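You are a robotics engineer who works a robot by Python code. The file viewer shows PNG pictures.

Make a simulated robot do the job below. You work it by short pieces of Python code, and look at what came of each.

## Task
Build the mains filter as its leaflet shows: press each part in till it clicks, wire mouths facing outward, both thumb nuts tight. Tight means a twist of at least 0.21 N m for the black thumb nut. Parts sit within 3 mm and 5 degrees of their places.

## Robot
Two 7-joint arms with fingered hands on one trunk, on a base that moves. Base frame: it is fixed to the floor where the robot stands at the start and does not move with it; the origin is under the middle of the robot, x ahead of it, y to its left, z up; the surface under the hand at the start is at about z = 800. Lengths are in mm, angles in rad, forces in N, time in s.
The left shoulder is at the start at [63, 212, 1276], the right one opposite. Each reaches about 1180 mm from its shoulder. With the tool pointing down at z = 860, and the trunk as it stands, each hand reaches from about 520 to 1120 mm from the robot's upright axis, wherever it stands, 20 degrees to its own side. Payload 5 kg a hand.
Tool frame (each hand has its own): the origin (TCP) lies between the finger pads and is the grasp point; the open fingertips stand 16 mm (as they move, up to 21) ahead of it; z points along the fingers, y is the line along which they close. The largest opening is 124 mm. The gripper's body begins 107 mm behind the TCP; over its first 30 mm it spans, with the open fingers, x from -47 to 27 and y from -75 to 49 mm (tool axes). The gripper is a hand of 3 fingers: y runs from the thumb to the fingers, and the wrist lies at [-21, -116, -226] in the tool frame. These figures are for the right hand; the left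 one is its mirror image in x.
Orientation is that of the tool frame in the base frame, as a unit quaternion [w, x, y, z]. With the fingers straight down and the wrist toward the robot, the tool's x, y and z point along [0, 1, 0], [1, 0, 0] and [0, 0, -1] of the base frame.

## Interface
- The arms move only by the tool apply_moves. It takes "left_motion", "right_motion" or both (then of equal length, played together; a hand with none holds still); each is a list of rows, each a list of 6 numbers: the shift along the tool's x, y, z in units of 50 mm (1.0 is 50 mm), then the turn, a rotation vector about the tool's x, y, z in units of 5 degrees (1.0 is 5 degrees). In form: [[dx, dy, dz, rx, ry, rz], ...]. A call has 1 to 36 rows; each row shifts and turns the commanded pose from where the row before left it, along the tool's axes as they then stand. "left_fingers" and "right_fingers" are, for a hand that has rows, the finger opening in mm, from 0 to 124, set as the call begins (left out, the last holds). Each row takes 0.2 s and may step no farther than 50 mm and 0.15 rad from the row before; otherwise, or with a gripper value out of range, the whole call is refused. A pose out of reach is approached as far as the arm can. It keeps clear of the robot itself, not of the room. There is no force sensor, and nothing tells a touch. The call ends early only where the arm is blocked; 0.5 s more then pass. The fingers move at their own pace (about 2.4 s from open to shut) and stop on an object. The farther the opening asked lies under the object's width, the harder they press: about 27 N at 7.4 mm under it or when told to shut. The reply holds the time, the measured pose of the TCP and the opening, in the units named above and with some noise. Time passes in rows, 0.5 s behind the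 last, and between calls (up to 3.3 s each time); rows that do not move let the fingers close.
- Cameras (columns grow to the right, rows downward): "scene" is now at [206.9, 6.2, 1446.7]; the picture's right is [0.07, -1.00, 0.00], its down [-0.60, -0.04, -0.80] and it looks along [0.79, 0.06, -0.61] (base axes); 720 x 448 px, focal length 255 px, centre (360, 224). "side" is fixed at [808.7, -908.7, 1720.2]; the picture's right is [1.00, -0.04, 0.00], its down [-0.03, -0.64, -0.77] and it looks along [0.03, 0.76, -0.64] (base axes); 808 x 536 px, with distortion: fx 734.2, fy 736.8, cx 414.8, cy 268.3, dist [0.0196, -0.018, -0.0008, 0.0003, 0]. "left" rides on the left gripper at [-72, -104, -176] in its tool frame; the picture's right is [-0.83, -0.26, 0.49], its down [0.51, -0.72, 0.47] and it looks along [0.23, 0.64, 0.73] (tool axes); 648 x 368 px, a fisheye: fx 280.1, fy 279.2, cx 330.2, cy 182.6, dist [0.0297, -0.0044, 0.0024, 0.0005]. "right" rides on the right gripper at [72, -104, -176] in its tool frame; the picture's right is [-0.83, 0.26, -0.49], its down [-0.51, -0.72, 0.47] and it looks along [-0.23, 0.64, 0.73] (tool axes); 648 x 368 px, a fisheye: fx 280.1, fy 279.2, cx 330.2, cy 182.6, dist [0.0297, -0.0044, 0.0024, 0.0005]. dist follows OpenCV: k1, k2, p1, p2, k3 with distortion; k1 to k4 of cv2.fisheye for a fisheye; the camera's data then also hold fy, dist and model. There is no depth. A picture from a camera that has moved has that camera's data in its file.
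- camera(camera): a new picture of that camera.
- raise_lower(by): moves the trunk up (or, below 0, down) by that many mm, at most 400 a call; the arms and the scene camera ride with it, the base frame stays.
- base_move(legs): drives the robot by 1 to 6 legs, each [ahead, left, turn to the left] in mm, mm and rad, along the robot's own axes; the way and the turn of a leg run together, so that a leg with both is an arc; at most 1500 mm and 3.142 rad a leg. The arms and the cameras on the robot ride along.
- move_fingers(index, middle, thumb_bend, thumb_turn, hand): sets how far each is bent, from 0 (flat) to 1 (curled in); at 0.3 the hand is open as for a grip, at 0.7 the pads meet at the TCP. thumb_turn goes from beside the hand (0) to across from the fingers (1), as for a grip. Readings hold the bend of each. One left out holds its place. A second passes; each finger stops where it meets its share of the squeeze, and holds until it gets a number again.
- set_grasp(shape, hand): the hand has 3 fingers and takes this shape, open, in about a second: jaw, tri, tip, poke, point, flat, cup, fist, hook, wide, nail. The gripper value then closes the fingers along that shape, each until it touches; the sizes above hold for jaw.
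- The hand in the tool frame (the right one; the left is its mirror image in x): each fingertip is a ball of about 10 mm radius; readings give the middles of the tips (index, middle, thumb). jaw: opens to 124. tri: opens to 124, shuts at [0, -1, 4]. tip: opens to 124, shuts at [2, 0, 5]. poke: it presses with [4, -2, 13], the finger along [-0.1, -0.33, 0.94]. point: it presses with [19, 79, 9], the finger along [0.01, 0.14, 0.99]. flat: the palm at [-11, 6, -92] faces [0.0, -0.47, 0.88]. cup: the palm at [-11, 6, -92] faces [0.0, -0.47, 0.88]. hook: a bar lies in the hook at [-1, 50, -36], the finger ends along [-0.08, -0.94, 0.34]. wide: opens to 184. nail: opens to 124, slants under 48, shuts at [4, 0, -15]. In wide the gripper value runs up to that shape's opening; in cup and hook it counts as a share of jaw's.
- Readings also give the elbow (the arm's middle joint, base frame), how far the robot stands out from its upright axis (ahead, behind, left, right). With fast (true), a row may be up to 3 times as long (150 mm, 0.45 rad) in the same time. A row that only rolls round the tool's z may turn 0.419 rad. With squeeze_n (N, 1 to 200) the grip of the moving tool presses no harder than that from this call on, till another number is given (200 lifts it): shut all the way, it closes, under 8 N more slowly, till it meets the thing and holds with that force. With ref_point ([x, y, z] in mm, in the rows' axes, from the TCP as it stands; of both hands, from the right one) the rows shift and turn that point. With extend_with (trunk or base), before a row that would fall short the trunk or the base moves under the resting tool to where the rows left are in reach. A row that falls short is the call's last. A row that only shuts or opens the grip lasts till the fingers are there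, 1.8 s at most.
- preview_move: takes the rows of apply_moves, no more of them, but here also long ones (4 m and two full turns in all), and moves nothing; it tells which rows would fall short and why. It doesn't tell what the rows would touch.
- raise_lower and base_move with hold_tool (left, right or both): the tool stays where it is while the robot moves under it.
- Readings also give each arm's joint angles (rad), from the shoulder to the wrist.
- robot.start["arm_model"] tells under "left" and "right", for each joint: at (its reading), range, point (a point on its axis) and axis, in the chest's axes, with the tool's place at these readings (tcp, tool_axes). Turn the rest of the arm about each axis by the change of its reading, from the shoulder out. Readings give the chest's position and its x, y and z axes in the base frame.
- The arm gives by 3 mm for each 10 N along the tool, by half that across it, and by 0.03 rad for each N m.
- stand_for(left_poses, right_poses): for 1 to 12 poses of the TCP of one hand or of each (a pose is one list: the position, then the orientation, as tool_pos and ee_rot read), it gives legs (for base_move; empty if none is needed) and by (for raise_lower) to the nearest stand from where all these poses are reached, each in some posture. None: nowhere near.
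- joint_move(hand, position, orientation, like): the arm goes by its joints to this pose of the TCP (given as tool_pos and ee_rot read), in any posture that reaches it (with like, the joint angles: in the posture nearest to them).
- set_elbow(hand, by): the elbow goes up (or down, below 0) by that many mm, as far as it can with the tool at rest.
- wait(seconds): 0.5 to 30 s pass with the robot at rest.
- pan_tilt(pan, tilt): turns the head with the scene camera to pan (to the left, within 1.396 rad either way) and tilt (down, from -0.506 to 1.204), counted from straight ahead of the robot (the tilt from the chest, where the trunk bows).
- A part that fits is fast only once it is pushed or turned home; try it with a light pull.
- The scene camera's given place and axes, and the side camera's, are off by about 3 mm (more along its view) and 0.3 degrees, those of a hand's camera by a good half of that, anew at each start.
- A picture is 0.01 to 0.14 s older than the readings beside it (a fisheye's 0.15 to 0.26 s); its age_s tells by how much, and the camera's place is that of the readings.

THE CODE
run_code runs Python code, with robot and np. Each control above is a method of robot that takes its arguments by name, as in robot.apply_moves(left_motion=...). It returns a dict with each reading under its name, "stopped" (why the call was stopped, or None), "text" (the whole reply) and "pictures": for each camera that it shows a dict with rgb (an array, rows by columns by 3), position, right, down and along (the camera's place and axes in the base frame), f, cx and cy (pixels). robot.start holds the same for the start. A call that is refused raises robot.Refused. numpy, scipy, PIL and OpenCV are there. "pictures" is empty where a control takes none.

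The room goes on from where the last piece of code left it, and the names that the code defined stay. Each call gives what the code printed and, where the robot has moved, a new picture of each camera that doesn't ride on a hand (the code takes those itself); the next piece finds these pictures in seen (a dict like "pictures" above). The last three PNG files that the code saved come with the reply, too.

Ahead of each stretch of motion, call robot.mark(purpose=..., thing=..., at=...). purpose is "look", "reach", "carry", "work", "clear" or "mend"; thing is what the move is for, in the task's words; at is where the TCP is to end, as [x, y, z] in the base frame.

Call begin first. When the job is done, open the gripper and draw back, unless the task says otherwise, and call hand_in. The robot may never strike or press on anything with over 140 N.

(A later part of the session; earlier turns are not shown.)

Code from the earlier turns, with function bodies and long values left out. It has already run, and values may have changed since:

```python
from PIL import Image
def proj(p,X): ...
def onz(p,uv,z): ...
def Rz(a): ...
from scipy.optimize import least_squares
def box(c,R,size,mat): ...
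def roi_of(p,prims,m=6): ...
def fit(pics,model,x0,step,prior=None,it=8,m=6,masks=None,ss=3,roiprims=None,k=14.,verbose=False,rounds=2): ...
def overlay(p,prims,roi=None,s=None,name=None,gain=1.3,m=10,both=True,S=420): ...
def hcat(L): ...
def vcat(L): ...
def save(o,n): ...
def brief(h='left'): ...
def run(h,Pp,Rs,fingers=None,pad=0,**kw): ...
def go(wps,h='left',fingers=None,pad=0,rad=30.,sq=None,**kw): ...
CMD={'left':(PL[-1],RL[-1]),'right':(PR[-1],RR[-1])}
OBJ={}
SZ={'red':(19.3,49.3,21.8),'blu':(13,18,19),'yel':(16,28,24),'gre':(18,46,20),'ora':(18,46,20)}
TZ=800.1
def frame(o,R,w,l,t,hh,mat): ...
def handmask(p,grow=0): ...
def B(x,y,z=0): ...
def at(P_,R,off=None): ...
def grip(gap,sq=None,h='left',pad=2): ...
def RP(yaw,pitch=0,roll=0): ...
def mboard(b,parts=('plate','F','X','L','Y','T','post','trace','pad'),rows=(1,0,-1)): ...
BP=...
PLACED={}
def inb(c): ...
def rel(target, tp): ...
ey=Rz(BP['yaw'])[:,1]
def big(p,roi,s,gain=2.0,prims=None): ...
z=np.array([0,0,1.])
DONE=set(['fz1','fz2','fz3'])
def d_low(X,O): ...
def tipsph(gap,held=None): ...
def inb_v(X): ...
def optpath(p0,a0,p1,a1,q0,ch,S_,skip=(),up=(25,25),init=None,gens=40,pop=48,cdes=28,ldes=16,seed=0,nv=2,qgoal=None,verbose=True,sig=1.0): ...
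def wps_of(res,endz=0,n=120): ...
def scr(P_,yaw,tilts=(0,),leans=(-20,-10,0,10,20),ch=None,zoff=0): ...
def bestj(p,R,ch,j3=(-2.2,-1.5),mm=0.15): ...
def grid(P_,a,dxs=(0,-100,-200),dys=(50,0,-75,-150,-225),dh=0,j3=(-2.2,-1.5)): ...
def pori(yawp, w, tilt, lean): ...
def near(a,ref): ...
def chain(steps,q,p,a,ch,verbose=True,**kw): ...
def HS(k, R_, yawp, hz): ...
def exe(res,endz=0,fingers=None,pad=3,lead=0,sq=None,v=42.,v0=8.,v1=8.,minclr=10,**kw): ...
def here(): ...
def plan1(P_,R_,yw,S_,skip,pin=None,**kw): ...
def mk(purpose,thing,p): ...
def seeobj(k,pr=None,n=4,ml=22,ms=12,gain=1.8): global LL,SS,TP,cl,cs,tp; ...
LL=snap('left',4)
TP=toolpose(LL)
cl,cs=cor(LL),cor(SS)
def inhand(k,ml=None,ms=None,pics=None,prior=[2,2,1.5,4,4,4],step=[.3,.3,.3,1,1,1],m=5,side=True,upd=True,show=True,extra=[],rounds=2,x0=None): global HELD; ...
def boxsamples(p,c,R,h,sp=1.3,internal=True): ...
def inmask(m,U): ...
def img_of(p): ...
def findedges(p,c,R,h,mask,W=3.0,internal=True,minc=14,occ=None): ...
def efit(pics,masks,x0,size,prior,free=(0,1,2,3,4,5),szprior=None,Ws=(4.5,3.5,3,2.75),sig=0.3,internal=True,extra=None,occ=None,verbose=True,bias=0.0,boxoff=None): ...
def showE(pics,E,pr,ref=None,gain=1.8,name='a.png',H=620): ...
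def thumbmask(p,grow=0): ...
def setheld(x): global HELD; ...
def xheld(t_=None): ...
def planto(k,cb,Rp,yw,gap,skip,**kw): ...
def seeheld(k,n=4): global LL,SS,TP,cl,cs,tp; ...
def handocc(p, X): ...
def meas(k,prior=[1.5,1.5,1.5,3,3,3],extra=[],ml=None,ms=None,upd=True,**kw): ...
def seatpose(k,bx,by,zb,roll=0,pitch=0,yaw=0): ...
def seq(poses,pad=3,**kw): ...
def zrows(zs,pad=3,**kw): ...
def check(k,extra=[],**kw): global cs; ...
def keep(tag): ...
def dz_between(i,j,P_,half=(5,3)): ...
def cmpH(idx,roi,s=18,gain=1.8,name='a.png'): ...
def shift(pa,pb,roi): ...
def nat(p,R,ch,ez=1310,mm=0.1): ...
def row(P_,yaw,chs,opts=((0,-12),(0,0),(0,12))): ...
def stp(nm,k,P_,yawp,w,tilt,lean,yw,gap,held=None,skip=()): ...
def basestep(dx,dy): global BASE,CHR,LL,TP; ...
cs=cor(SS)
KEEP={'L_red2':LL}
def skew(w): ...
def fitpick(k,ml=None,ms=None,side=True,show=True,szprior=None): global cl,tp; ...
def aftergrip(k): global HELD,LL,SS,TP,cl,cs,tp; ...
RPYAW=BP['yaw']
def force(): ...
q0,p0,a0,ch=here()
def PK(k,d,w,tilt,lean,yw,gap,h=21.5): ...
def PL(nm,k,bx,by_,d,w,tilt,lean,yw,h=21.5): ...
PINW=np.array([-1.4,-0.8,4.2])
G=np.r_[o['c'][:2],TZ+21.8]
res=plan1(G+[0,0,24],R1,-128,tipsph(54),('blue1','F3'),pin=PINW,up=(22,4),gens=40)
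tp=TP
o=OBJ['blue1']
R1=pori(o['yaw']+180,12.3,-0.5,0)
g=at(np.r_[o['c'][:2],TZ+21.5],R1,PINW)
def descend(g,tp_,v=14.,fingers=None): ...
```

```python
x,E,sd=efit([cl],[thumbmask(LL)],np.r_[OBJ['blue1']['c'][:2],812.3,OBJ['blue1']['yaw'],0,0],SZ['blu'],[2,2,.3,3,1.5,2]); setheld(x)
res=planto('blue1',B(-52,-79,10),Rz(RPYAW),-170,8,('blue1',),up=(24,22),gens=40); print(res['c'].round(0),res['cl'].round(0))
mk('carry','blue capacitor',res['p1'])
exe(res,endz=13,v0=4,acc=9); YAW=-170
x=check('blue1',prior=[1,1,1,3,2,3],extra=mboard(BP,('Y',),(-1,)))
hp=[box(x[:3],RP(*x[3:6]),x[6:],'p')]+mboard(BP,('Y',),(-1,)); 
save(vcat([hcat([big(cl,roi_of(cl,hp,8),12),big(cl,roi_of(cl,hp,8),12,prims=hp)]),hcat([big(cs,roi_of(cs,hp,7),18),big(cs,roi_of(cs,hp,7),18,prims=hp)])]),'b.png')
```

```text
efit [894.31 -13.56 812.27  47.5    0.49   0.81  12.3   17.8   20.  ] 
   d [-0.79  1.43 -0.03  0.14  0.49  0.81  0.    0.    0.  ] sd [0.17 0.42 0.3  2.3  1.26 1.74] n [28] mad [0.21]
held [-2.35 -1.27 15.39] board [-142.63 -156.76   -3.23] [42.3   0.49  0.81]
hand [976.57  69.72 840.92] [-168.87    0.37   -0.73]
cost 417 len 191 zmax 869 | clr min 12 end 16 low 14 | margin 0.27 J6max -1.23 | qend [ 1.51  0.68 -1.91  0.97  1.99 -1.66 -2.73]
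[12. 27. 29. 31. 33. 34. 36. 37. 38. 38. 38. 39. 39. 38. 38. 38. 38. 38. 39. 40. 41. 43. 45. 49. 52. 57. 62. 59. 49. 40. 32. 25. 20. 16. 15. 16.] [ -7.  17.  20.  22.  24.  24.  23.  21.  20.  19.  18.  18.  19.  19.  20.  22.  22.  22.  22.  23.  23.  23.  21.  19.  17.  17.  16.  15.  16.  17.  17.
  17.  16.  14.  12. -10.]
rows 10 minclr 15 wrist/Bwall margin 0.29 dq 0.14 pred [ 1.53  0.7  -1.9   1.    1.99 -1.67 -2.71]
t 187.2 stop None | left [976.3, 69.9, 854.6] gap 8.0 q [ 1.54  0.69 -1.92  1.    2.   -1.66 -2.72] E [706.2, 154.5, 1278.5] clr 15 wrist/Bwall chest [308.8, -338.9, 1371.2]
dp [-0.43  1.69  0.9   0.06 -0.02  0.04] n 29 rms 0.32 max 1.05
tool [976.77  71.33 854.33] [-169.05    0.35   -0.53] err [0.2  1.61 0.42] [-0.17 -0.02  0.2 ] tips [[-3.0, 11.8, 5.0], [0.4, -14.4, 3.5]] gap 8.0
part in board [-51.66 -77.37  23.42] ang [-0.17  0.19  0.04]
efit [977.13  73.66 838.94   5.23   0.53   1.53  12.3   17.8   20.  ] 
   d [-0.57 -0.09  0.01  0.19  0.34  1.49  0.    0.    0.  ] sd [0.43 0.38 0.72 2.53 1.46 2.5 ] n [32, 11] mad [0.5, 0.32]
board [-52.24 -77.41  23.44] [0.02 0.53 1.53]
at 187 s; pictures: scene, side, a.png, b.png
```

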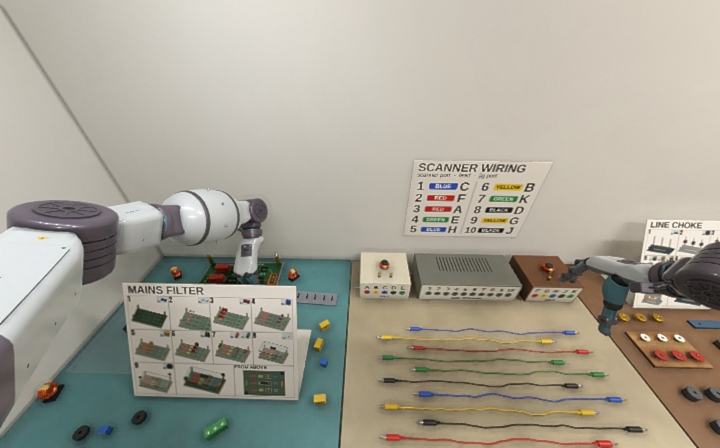

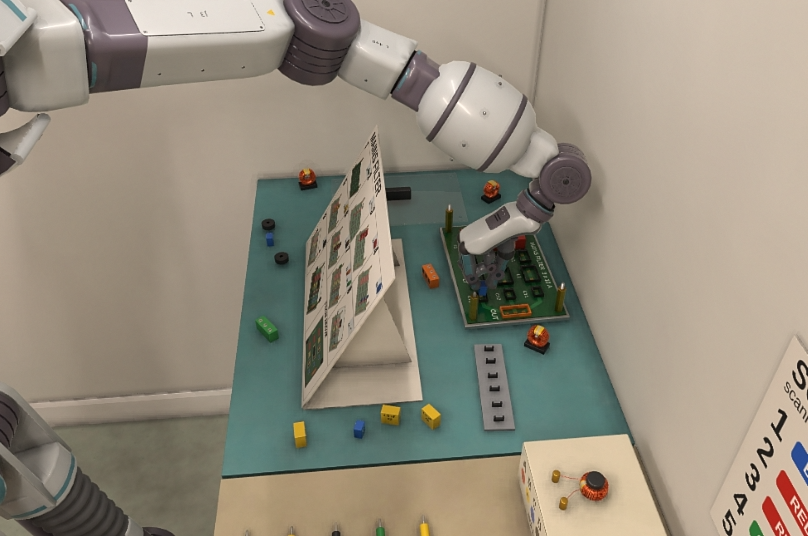

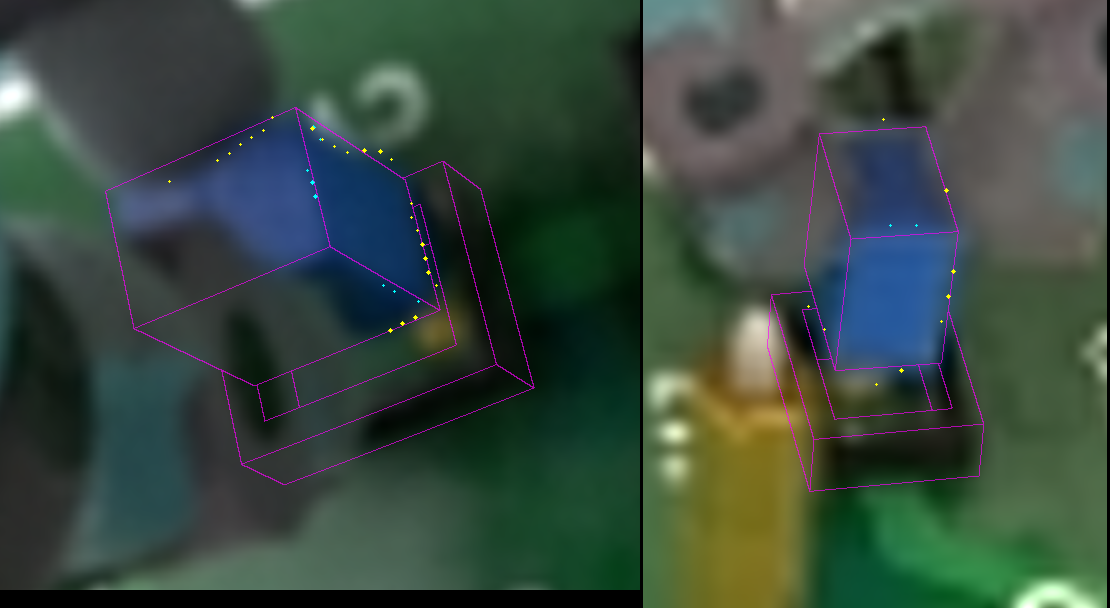

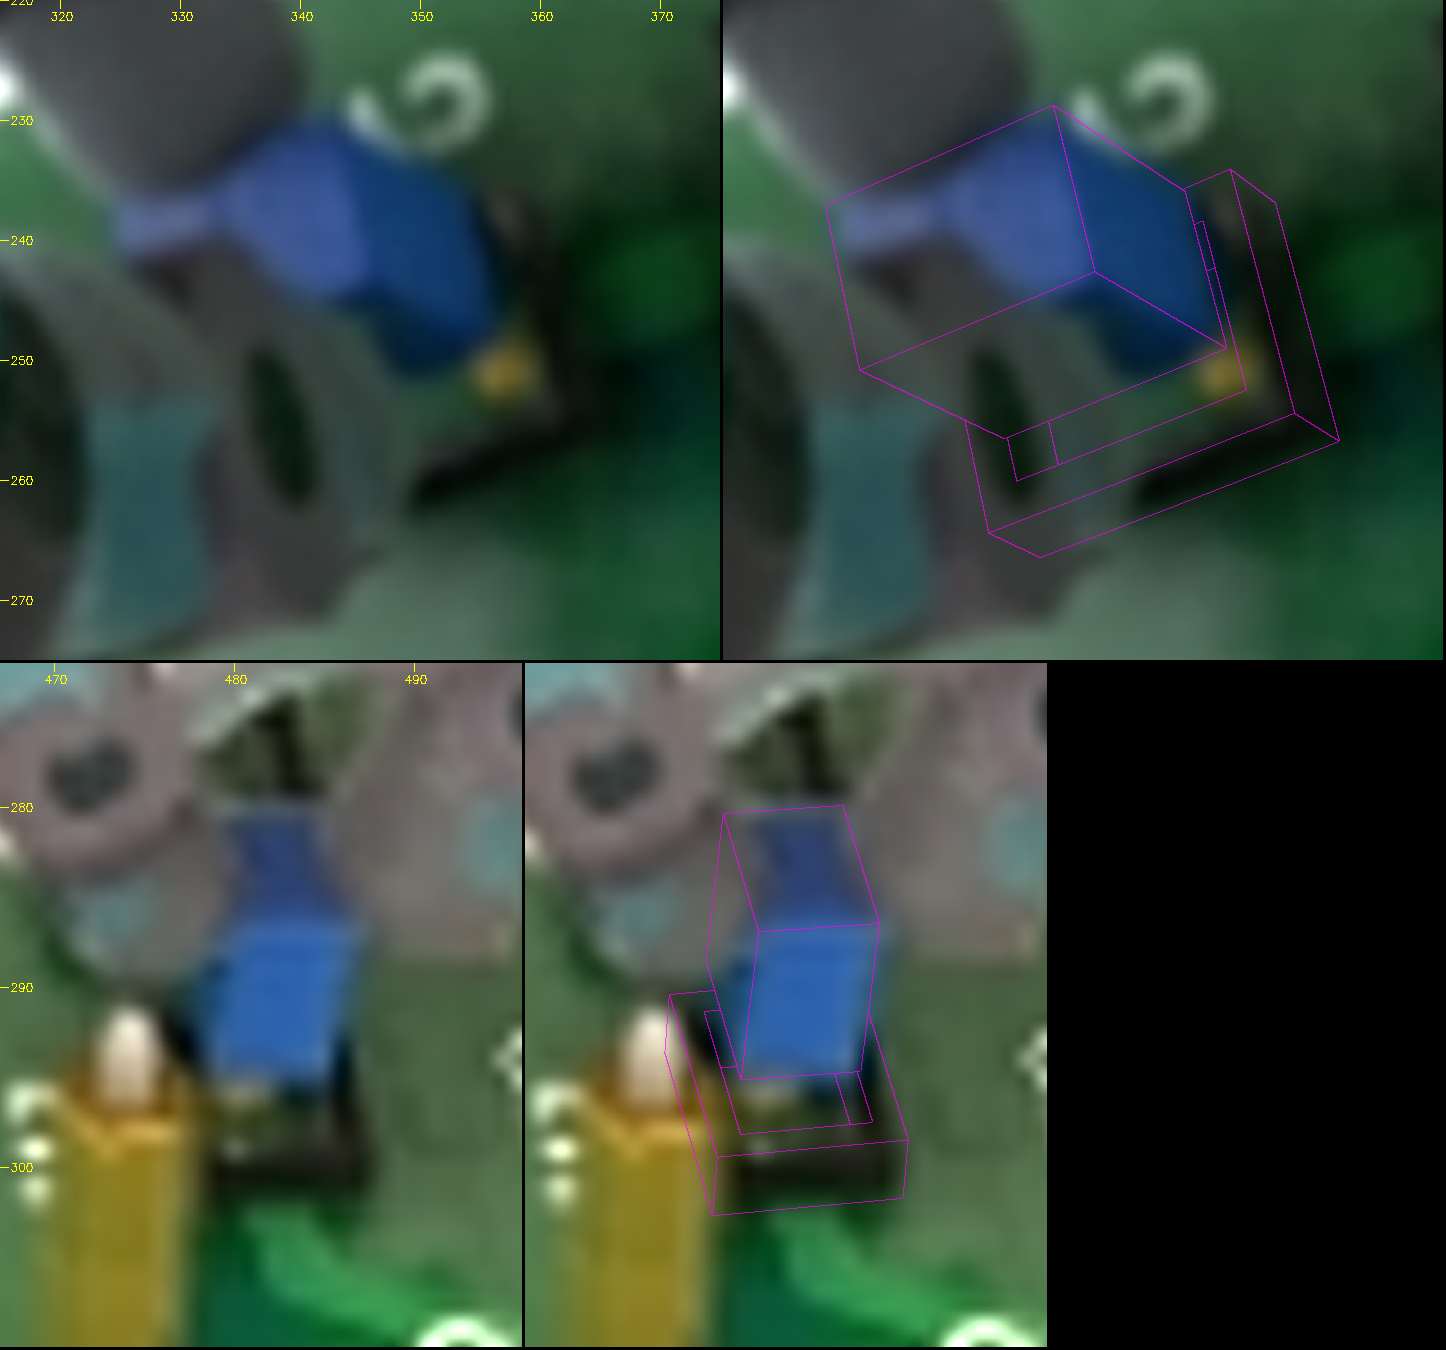

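```python
KEEP['L_cy3']=LL
pr=mboard(BP,('Y','L','X','T'),(1,0,-1))
save(overlay(cl,pr,roi=(330,170,520,368),S=760,gain=2.2),'a.png')
```

```text
at 187 s; pictures: a.png
```

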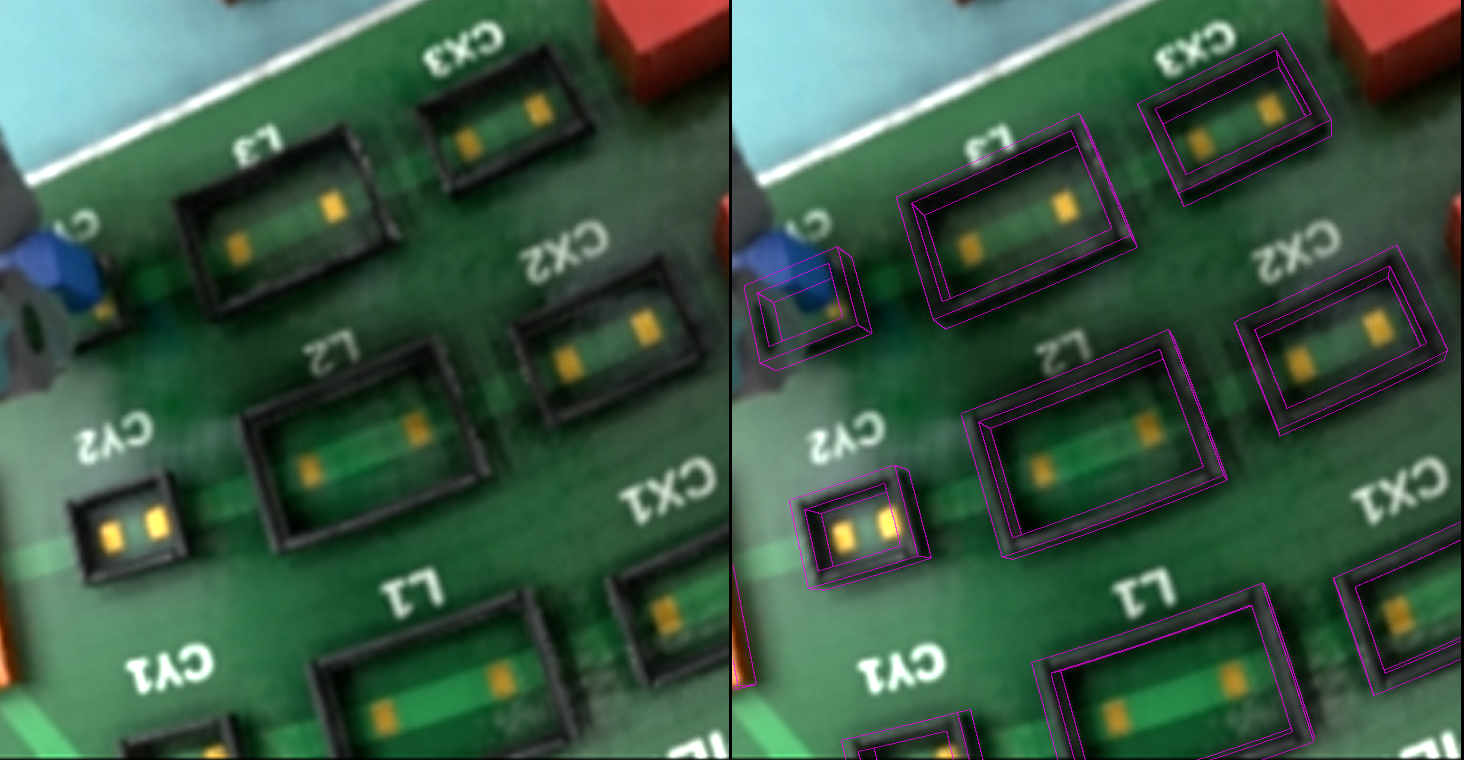

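```python
def mfr(x,rows,col):
    P_=[]
    for i in rows: P_+=frame(B(i*52+x[0],x[1],0),Rz(BP['yaw']),x[2],x[3],x[4],x[5],'fr')
    return P_
hm=handmask(LL,2)
FR={}
for col,rows,x0 in(('CY',(0,),[0,-79,12.9,18.4,2.3,7]),('L',(0,-1),[0,-28,24.6,38.6,2.3,7]),('CX',(0,-1),[0,23.9,16.6,28.6,2.3,7])):
    x,s_,_=fit([cl],lambda x:mfr(x,rows,col),x0,[.2,.2,.3,.3,.2,.4],masks=[hm],m=4,k=14)
    print(col,x,s_); FR[col]=x
pr=mfr(FR['CY'],(0,),'')+mfr(FR['L'],(0,-1),'')+mfr(FR['CX'],(0,-1),'')
save(hcat([big(cl,(340,278,385,328),15,2.2),big(cl,(340,278,385,328),15,2.2,prims=pr)]),'a.png')
save(hcat([big(cl,(382,245,462,322),9,2.2),big(cl,(382,245,462,322),9,2.2,prims=pr)]),'b.png')
```

```text
CY [  1.84 -75.59  16.62  22.34   0.32  11.3 ] [0.13 0.2  0.33 0.37 0.25 0.7 ]
L [  1.76 -27.39  24.58  39.61   2.12  10.31] [0.13 0.14 0.24 0.32 0.2  0.47]
CX [ 0.82 27.85 14.94 37.3   3.37  5.05] [0.15 0.17 0.29 0.35 0.25 0.68]
at 187 s; pictures: a.png, b.png
```

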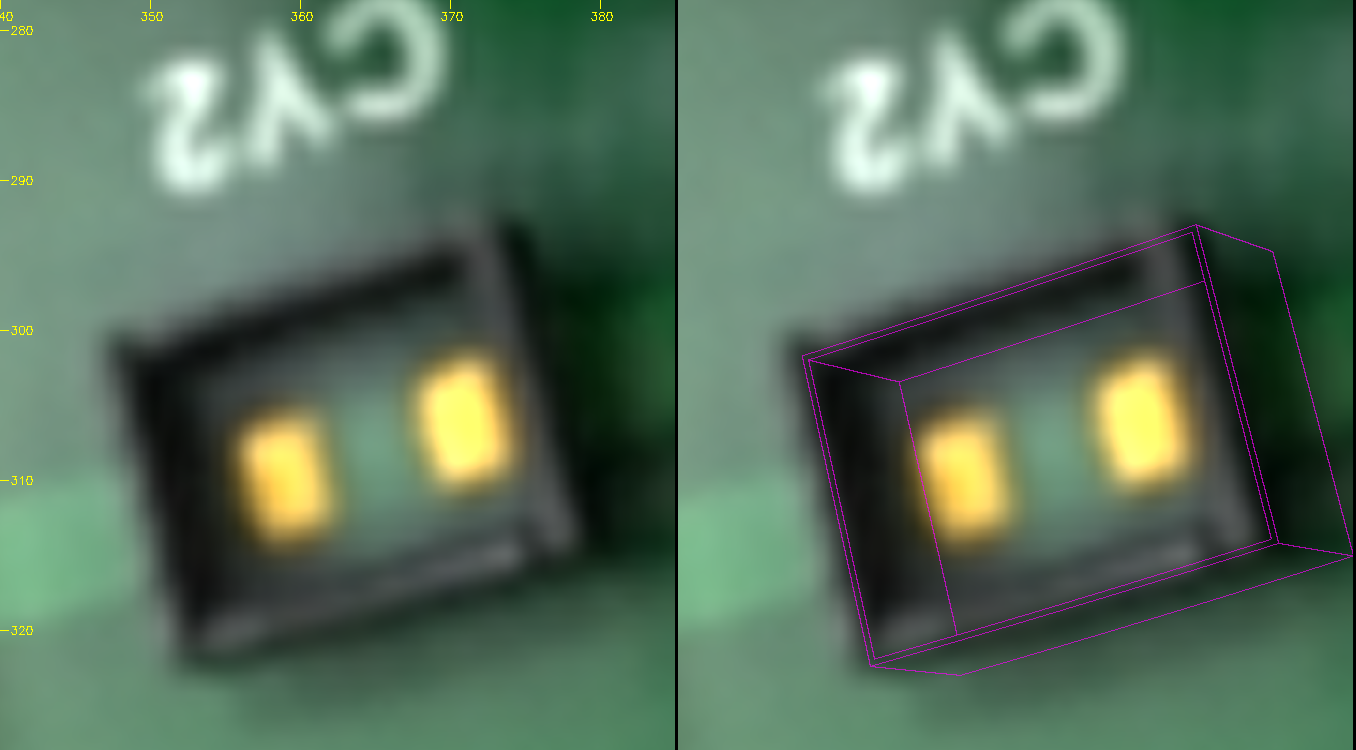

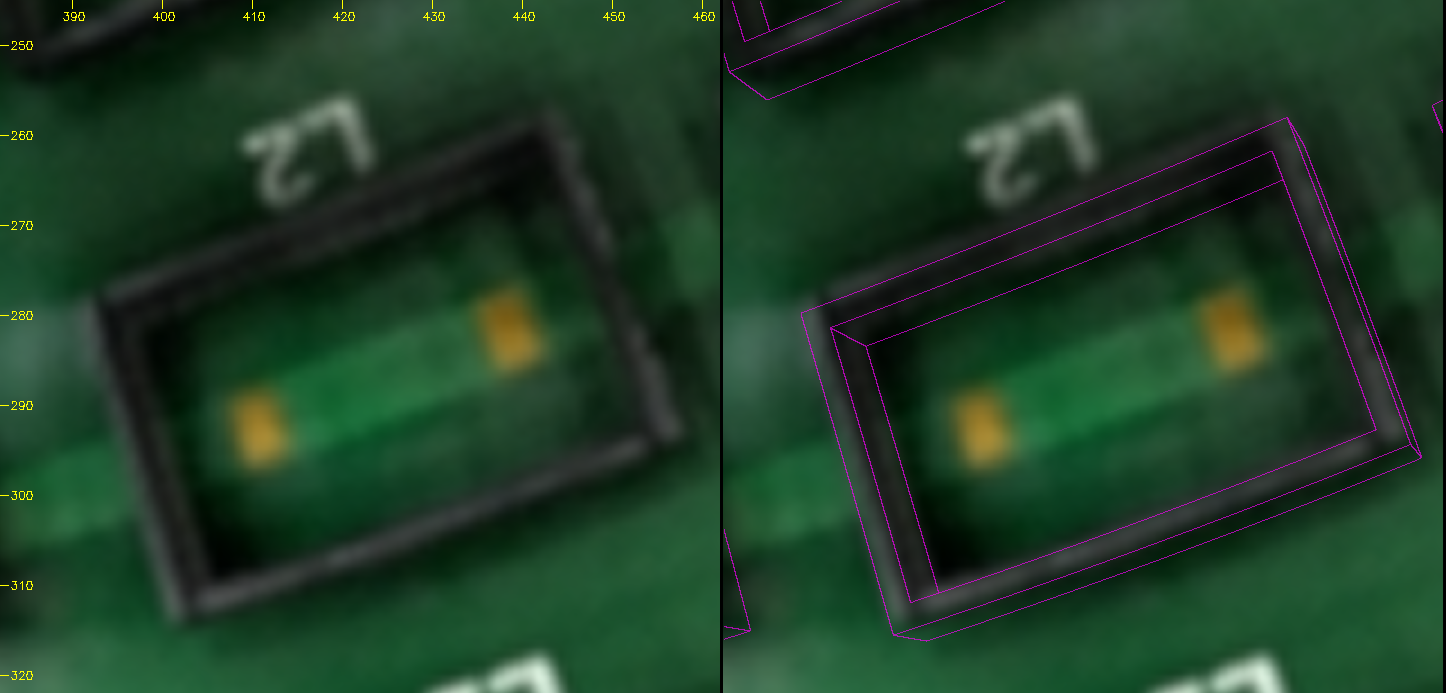

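```python
for nm,cy,U in(('CY2',-79,[(346.6,299.6),(372.8,292.2),(378.9,314.6),(351.7,322.9)]),('L2',-28,[(391.0,277.6),(443.8,256.8),(458,293.6),(401.3,314.4)])):
    sg=np.array([(-1,-1),(-1,1),(1,1),(1,-1)])
    s=least_squares(lambda v:(proj(cl,np.array([B(a*v[0],cy+b*v[1],v[2]) for a,b in sg]))-U).ravel(),[9,11,7]); print(nm,s.x,s.fun.round(1))
for nm,U in(('CY2',[(358.8,310),(370.8,306.3)]),('L2',[(410.6,292.6),(438.4,281.8)])):
    print(nm,[inb(onz(cl,np.array(u),BP['z'])).round(2) for u in U])
```

```text
CY2 [ 9.71 11.77  5.36] [ 0.1  0.8 -0.1 -0.5 -0.2  0.3 -0.   0.1]
L2 [15.07 22.01  5.7 ] [-0.3  0.6 -0.1 -0.  -0.3  0.2 -0.   0.3]
Traceback (most recent call last):
  File "code165", line 5, in <module>
    print(nm,[inb(onz(cl,np.array(u),BP['z'])).round(2) for u in U])
              ~~~^^^^^^^^^^^^^^^^^^^^^^^^^^^^^
  File "code68", line 13, in inb
    def inb(c): return Rz(BP['yaw']).T@(np.array(c)-B(0,0,0))
                       ~~~~~~~~~~~~~~~^^~~~~~~~~~~~~~~~~~~~~~
ValueError: matmul: Input operand 1 has a mismatch in its core dimension 0, with gufunc signature (n?,k),(k,m?)->(n?,m?) (size 1 is different from 3)
at 187 s; pictures: none, as the robot has not moved
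```

```python
BP['fh']=5.8; BP['ft']=2.8
setheld(np.r_[B(-51.9,-77.3,23.6),BP['yaw'],0.4,1.0])
seq([seatpose('blue1',-52,-79.1,z_,roll=0.5) for z_ in(11.5,9,6.5,4,2)])
x=check('blue1',prior=[.8,.8,.8,3,2,3],extra=mboard(BP,('Y',),(-1,)))
def both(x,extra=[]):
    hp=[box(x[:3],RP(*x[3:6]),x[6:9],'p')]+extra
    rl=roi_of(cl,hp,8); s=min(12,int(780/(rl[2]-rl[0])),int(560/(rl[3]-rl[1]))); rs=roi_of(cs,hp,7); s2=min(18,int(560/(rs[3]-rs[1])))
    save(vcat([hcat([big(cl,rl,s),big(cl,rl,s,prims=hp)]),hcat([big(cs,rs,s2),big(cs,rs,s2,prims=hp)])]),'a.png')
both(x,mboard(BP,('Y',),(-1,)))
```

```text
held [-2.44 -1.04 15.22] board [-51.9 -77.3  23.6] [0.  0.4 1. ]
dp [-0.03 -0.06  0.16  0.07 -0.   -0.01] n 29 rms 0.34 max 1.06
tool [976.91  69.14 844.99] [-169.05    0.91   -0.99] err [0.33 1.12 2.67] [-0.18  0.08  0.19] tips [[-3.0, 11.8, 5.0], [0.4, -14.4, 3.5]] gap 8.9
part in board [-51.8  -79.6   14.25] ang [-0.   0.   0.4]
efit [977.96  71.51 829.39   4.28   0.56   1.18  12.3   17.8   20.  ] 
   d [ 0.2  -0.01 -0.36 -0.92  0.56  0.79  0.    0.    0.  ] sd [0.45 0.39 0.66 2.55 1.69 2.52] n [33, 8] mad [0.42, 0.54]
board [-51.6  -79.62  13.89] [-0.93  0.56  1.18]
at 189 s; pictures: scene, side, a.png
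```

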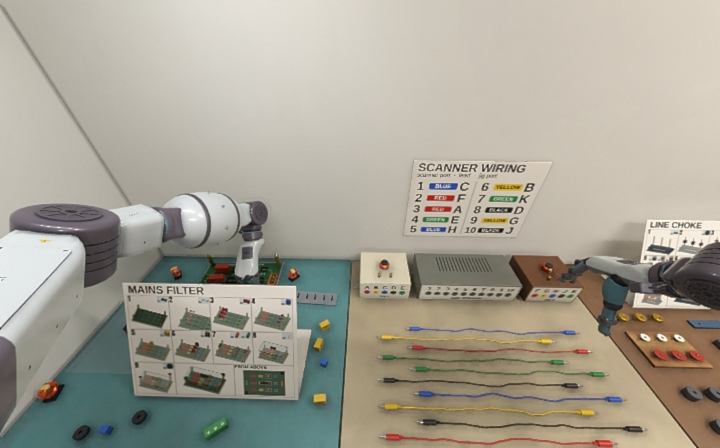

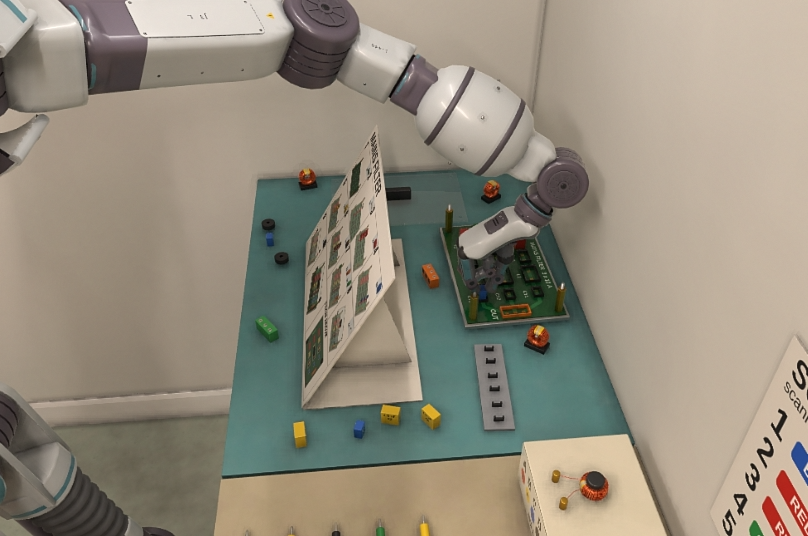

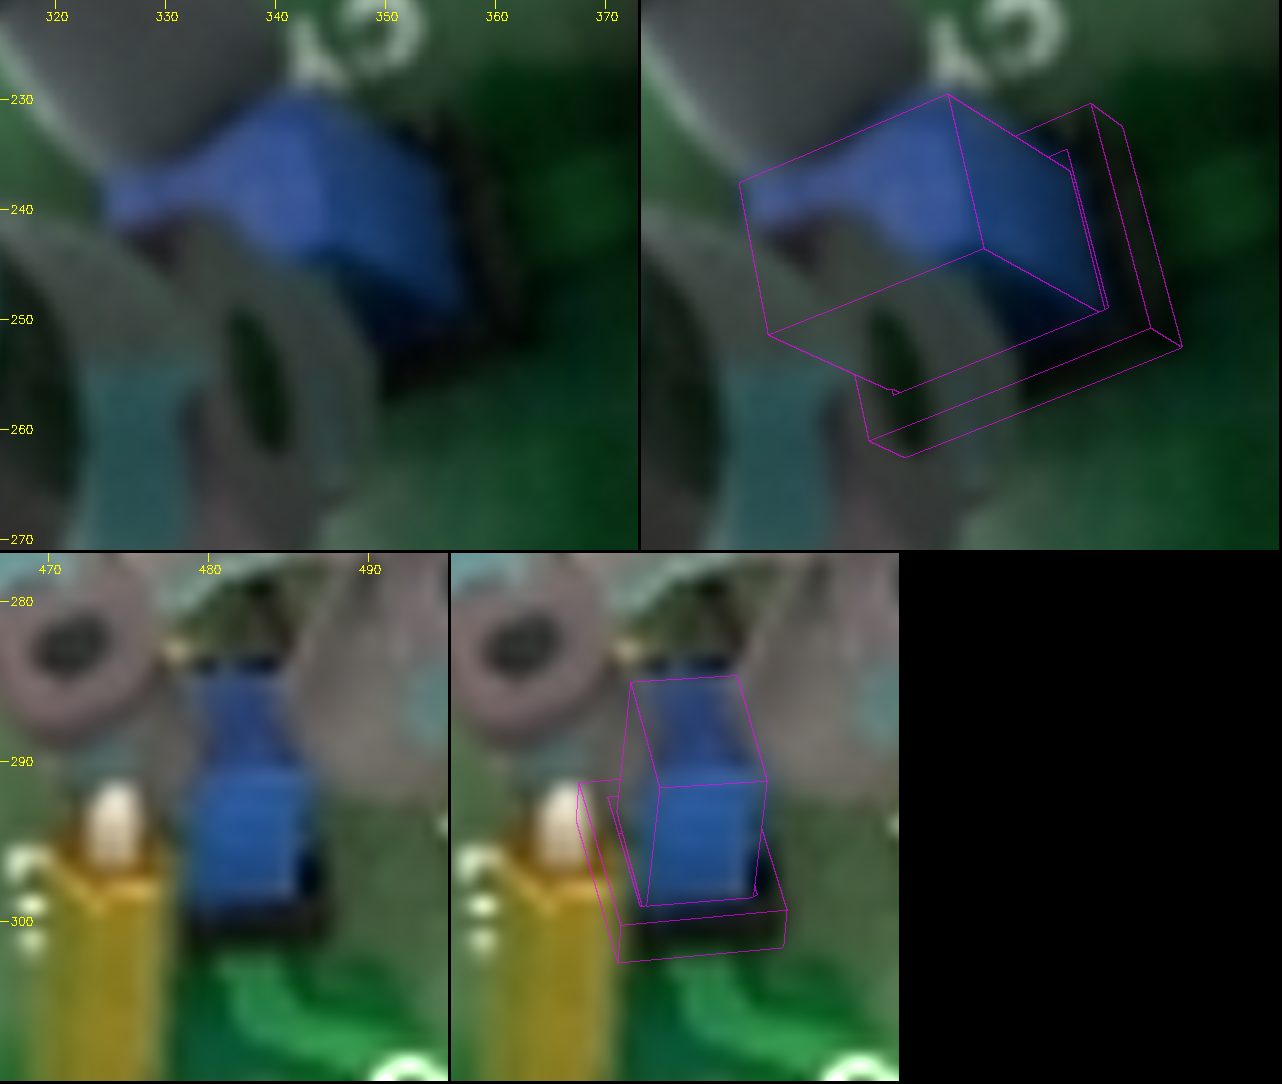

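```python
FREE=0.42; i0=keep('blue1 mouth')
p0,R0=CMD['left']; run('left',[p0+ey*0.9,p0+ey*1.1-z*1.0,p0+ey*1.0-z*2.2],[R0]*3,pad=3)
x=check('blue1',prior=[.8,.8,1.5,3,2,3]); i1=keep('blue1 b'); print('force',force(),dz_between(i0,i1,B(-52,-88,22),(4,3)))
both(x,mboard(BP,('Y',),(-1,)))
```

```text
dp [ 0.34  0.26 -0.25  0.15  0.01  0.03] n 29 rms 0.34 max 1.10
tool [976.79  70.03 844.25] [-169.04    1.04   -1.05] err [0.3  1.02 4.13] [-0.17  0.21  0.12] tips [[-3.0, 11.8, 5.0], [0.4, -14.4, 3.5]] gap 9.0
part in board [-51.8  -78.71  13.52] ang [-0.   -0.05  0.27]
efit [977.87  72.15 828.58   4.8    0.06   0.77  12.3   17.8   20.  ] 
   d [ 0.19 -0.25 -0.44 -0.4   0.11  0.5   0.    0.    0.  ] sd [0.43 0.47 0.92 2.78 1.71 2.47] n [30, 9] mad [0.26, 0.47]
board [-51.63 -78.98  13.08] [-0.4   0.06  0.77]
force 12.367598353770155 [ 0.15 -0.  ]
at 190 s; pictures: scene, side, a.png
```

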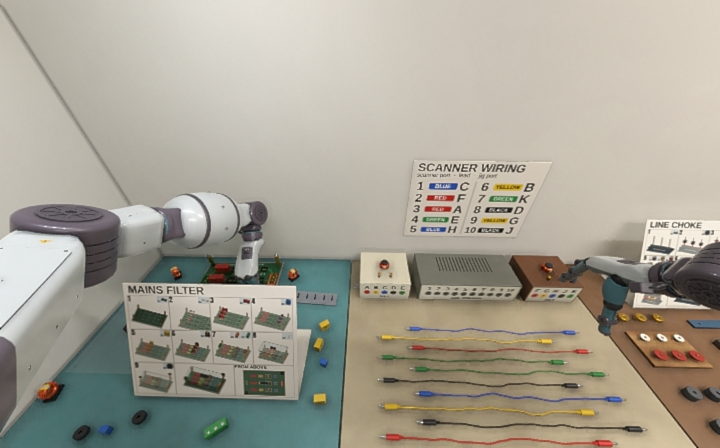

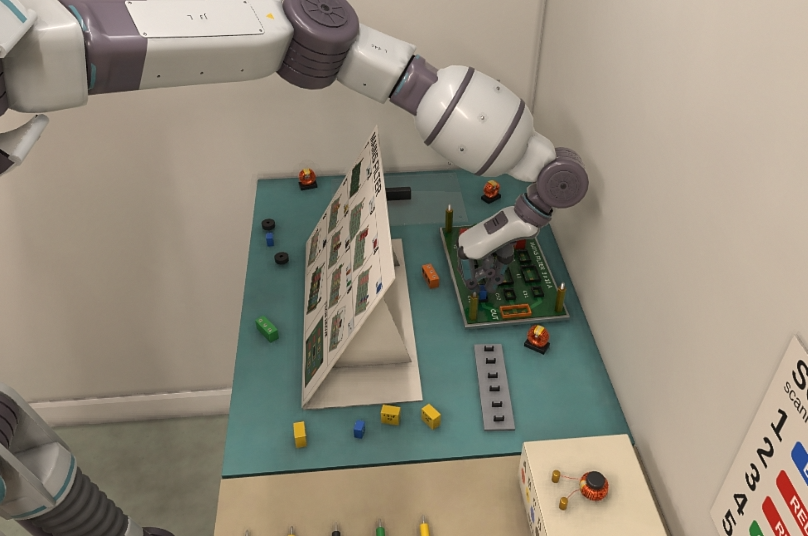

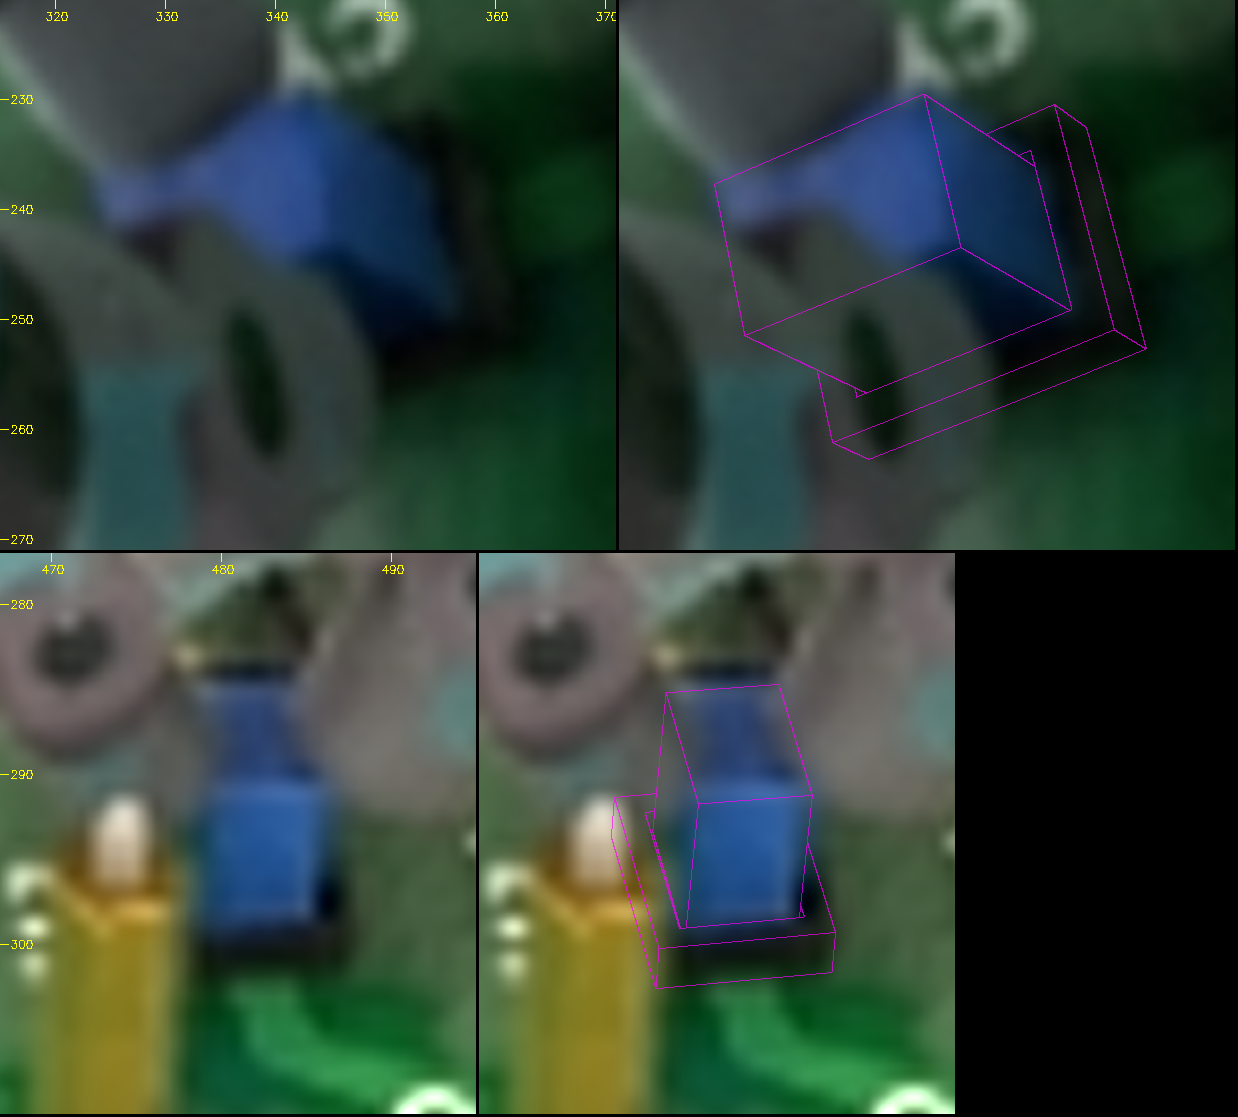

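```python
mk('work','blue capacitor',seatpose('blue1',-52,-79,0)[0])
zrows([-1.3,-2.6,-3.6])
x=check('blue1',prior=[.8,.8,2,3,2,3]); i2=keep('blue1 c'); print('force',force(),dz_between(i1,i2,B(-52,-88,22),(4,3)))
both(x,mboard(BP,('Y',),(-1,)))
```

```text
dp [ 0.4   0.55  0.13  0.07 -0.    0.03] n 27 rms 0.34 max 1.29
tool [976.88  69.78 840.79] [-169.05    1.02   -1.  ] err [0.39 0.76 4.26] [-0.19  0.19  0.17] tips [[-3.0, 11.8, 5.0], [0.4, -14.4, 3.5]] gap 7.3
part in board [-51.75 -78.96  10.05] ang [-0.01 -0.    0.28]
efit [977.63  72.02 824.61   5.18   0.45   1.24  12.3   17.8   20.  ] 
   d [-0.13 -0.14 -0.94 -0.01  0.46  0.96  0.    0.    0.  ] sd [0.42 0.48 0.94 2.85 1.83 2.56] n [24, 8] mad [0.4, 0.51]
board [-51.89 -79.09   9.1 ] [-0.02  0.45  1.24]
force 12.806935350280977 [-0.34 -2.67]
at 192 s; pictures: scene, side, a.png
```

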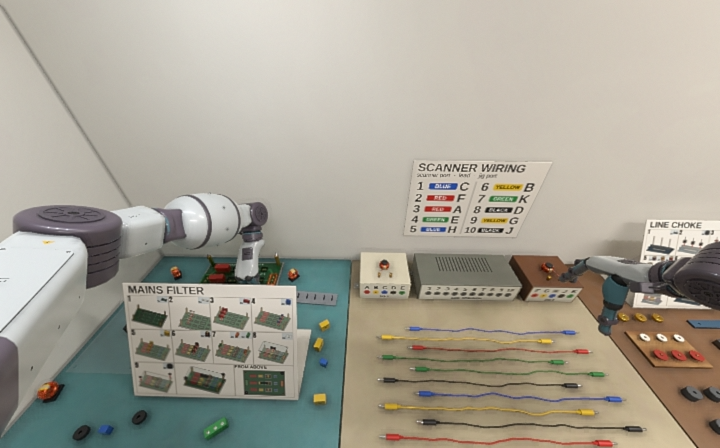

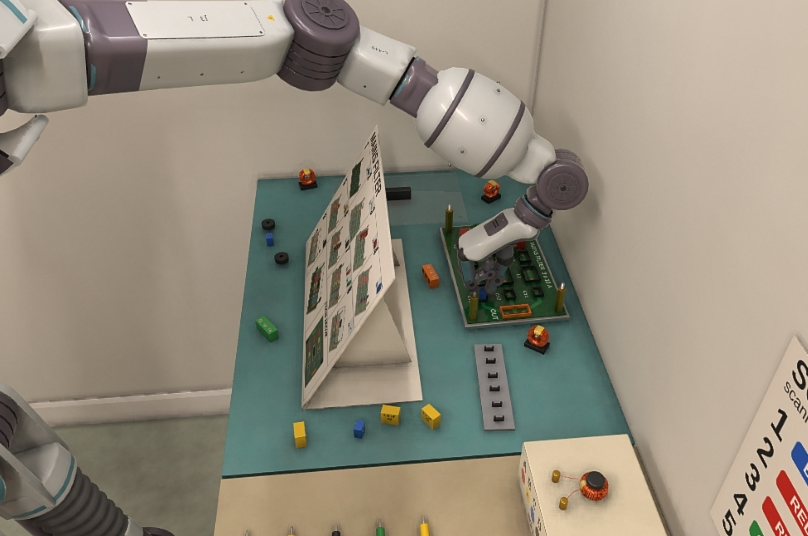

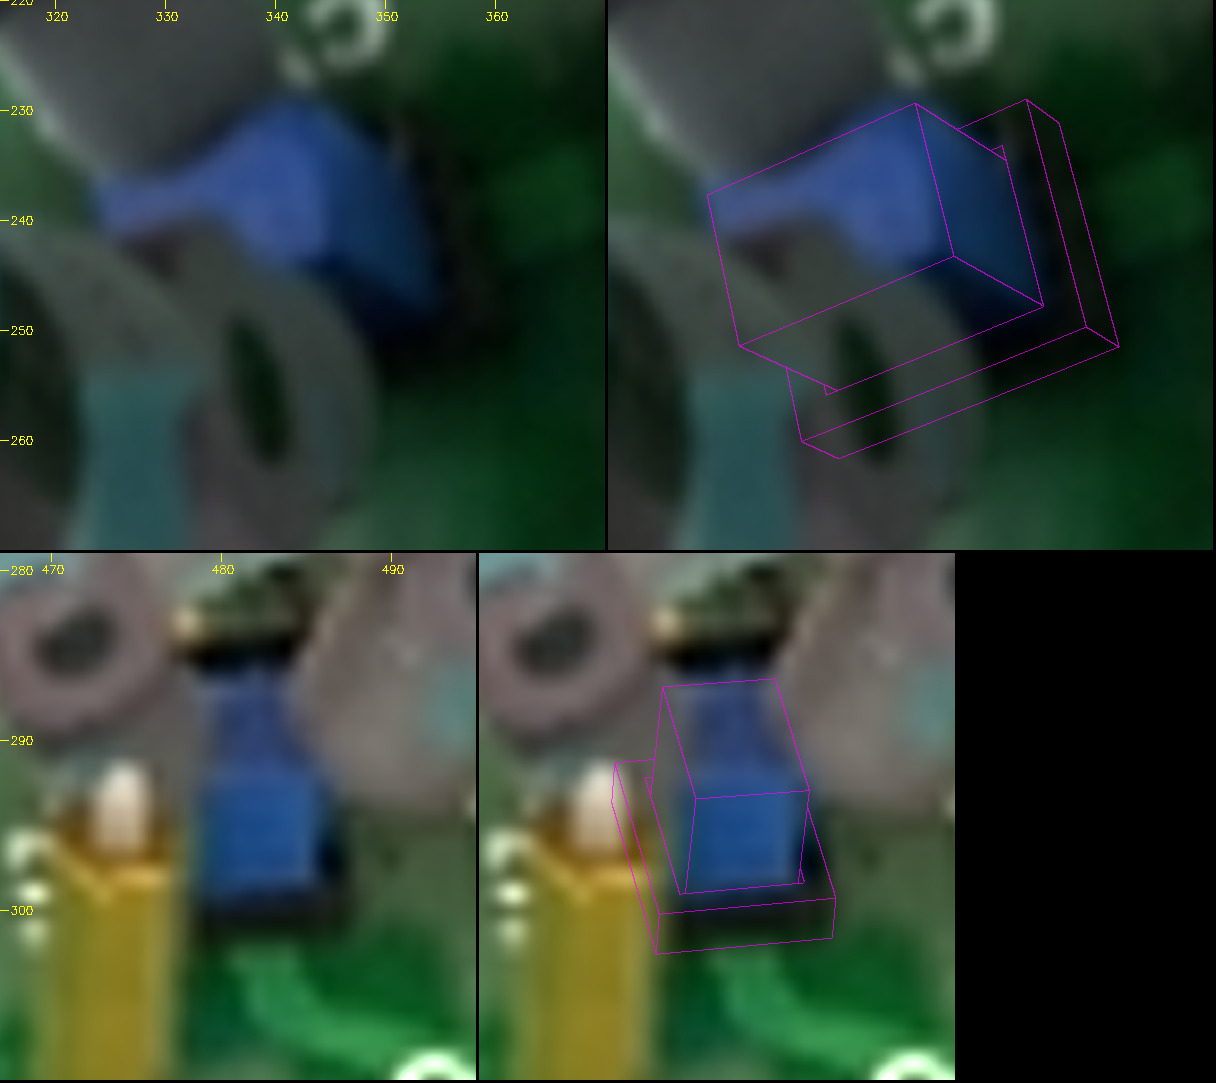

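```python
zrows([-2.3,-4.5,-6.2])
x=check('blue1',prior=[.8,.8,2,3,2,3]); i3=keep('blue1 d'); print('force',force(),dz_between(i2,i3,B(-52,-88,20),(4,3))); zp=tp[0][2]
both(x,mboard(BP,('Y',),(-1,)))
```

```text
dp [ 0.43 -0.03 -0.55  0.03 -0.01  0.02] n 27 rms 0.36 max 1.30
tool [977.21  69.18 839.5 ] [-169.05    1.04   -0.94] err [0.72 0.17 9.18] [-0.18  0.21  0.24] tips [[-3.6, 12.2, 5.7], [0.4, -14.4, 3.5]] gap 7.3
part in board [-51.46 -79.56   8.77] ang [-0.01  0.06  0.28]
efit [977.61  71.47 823.95   5.66   0.64   0.87  12.3   17.8   20.  ] 
   d [-0.48 -0.11 -0.32  0.46  0.58  0.59  0.    0.    0.  ] sd [0.39 0.45 0.83 2.8  1.81 2.5 ] n [25, 9] mad [0.55, 0.56]
board [-51.95 -79.63   8.45] [0.45 0.64 0.87]
force 29.20109727361919 [-0.26 -1.11]
at 193 s; pictures: scene, side, a.png
```

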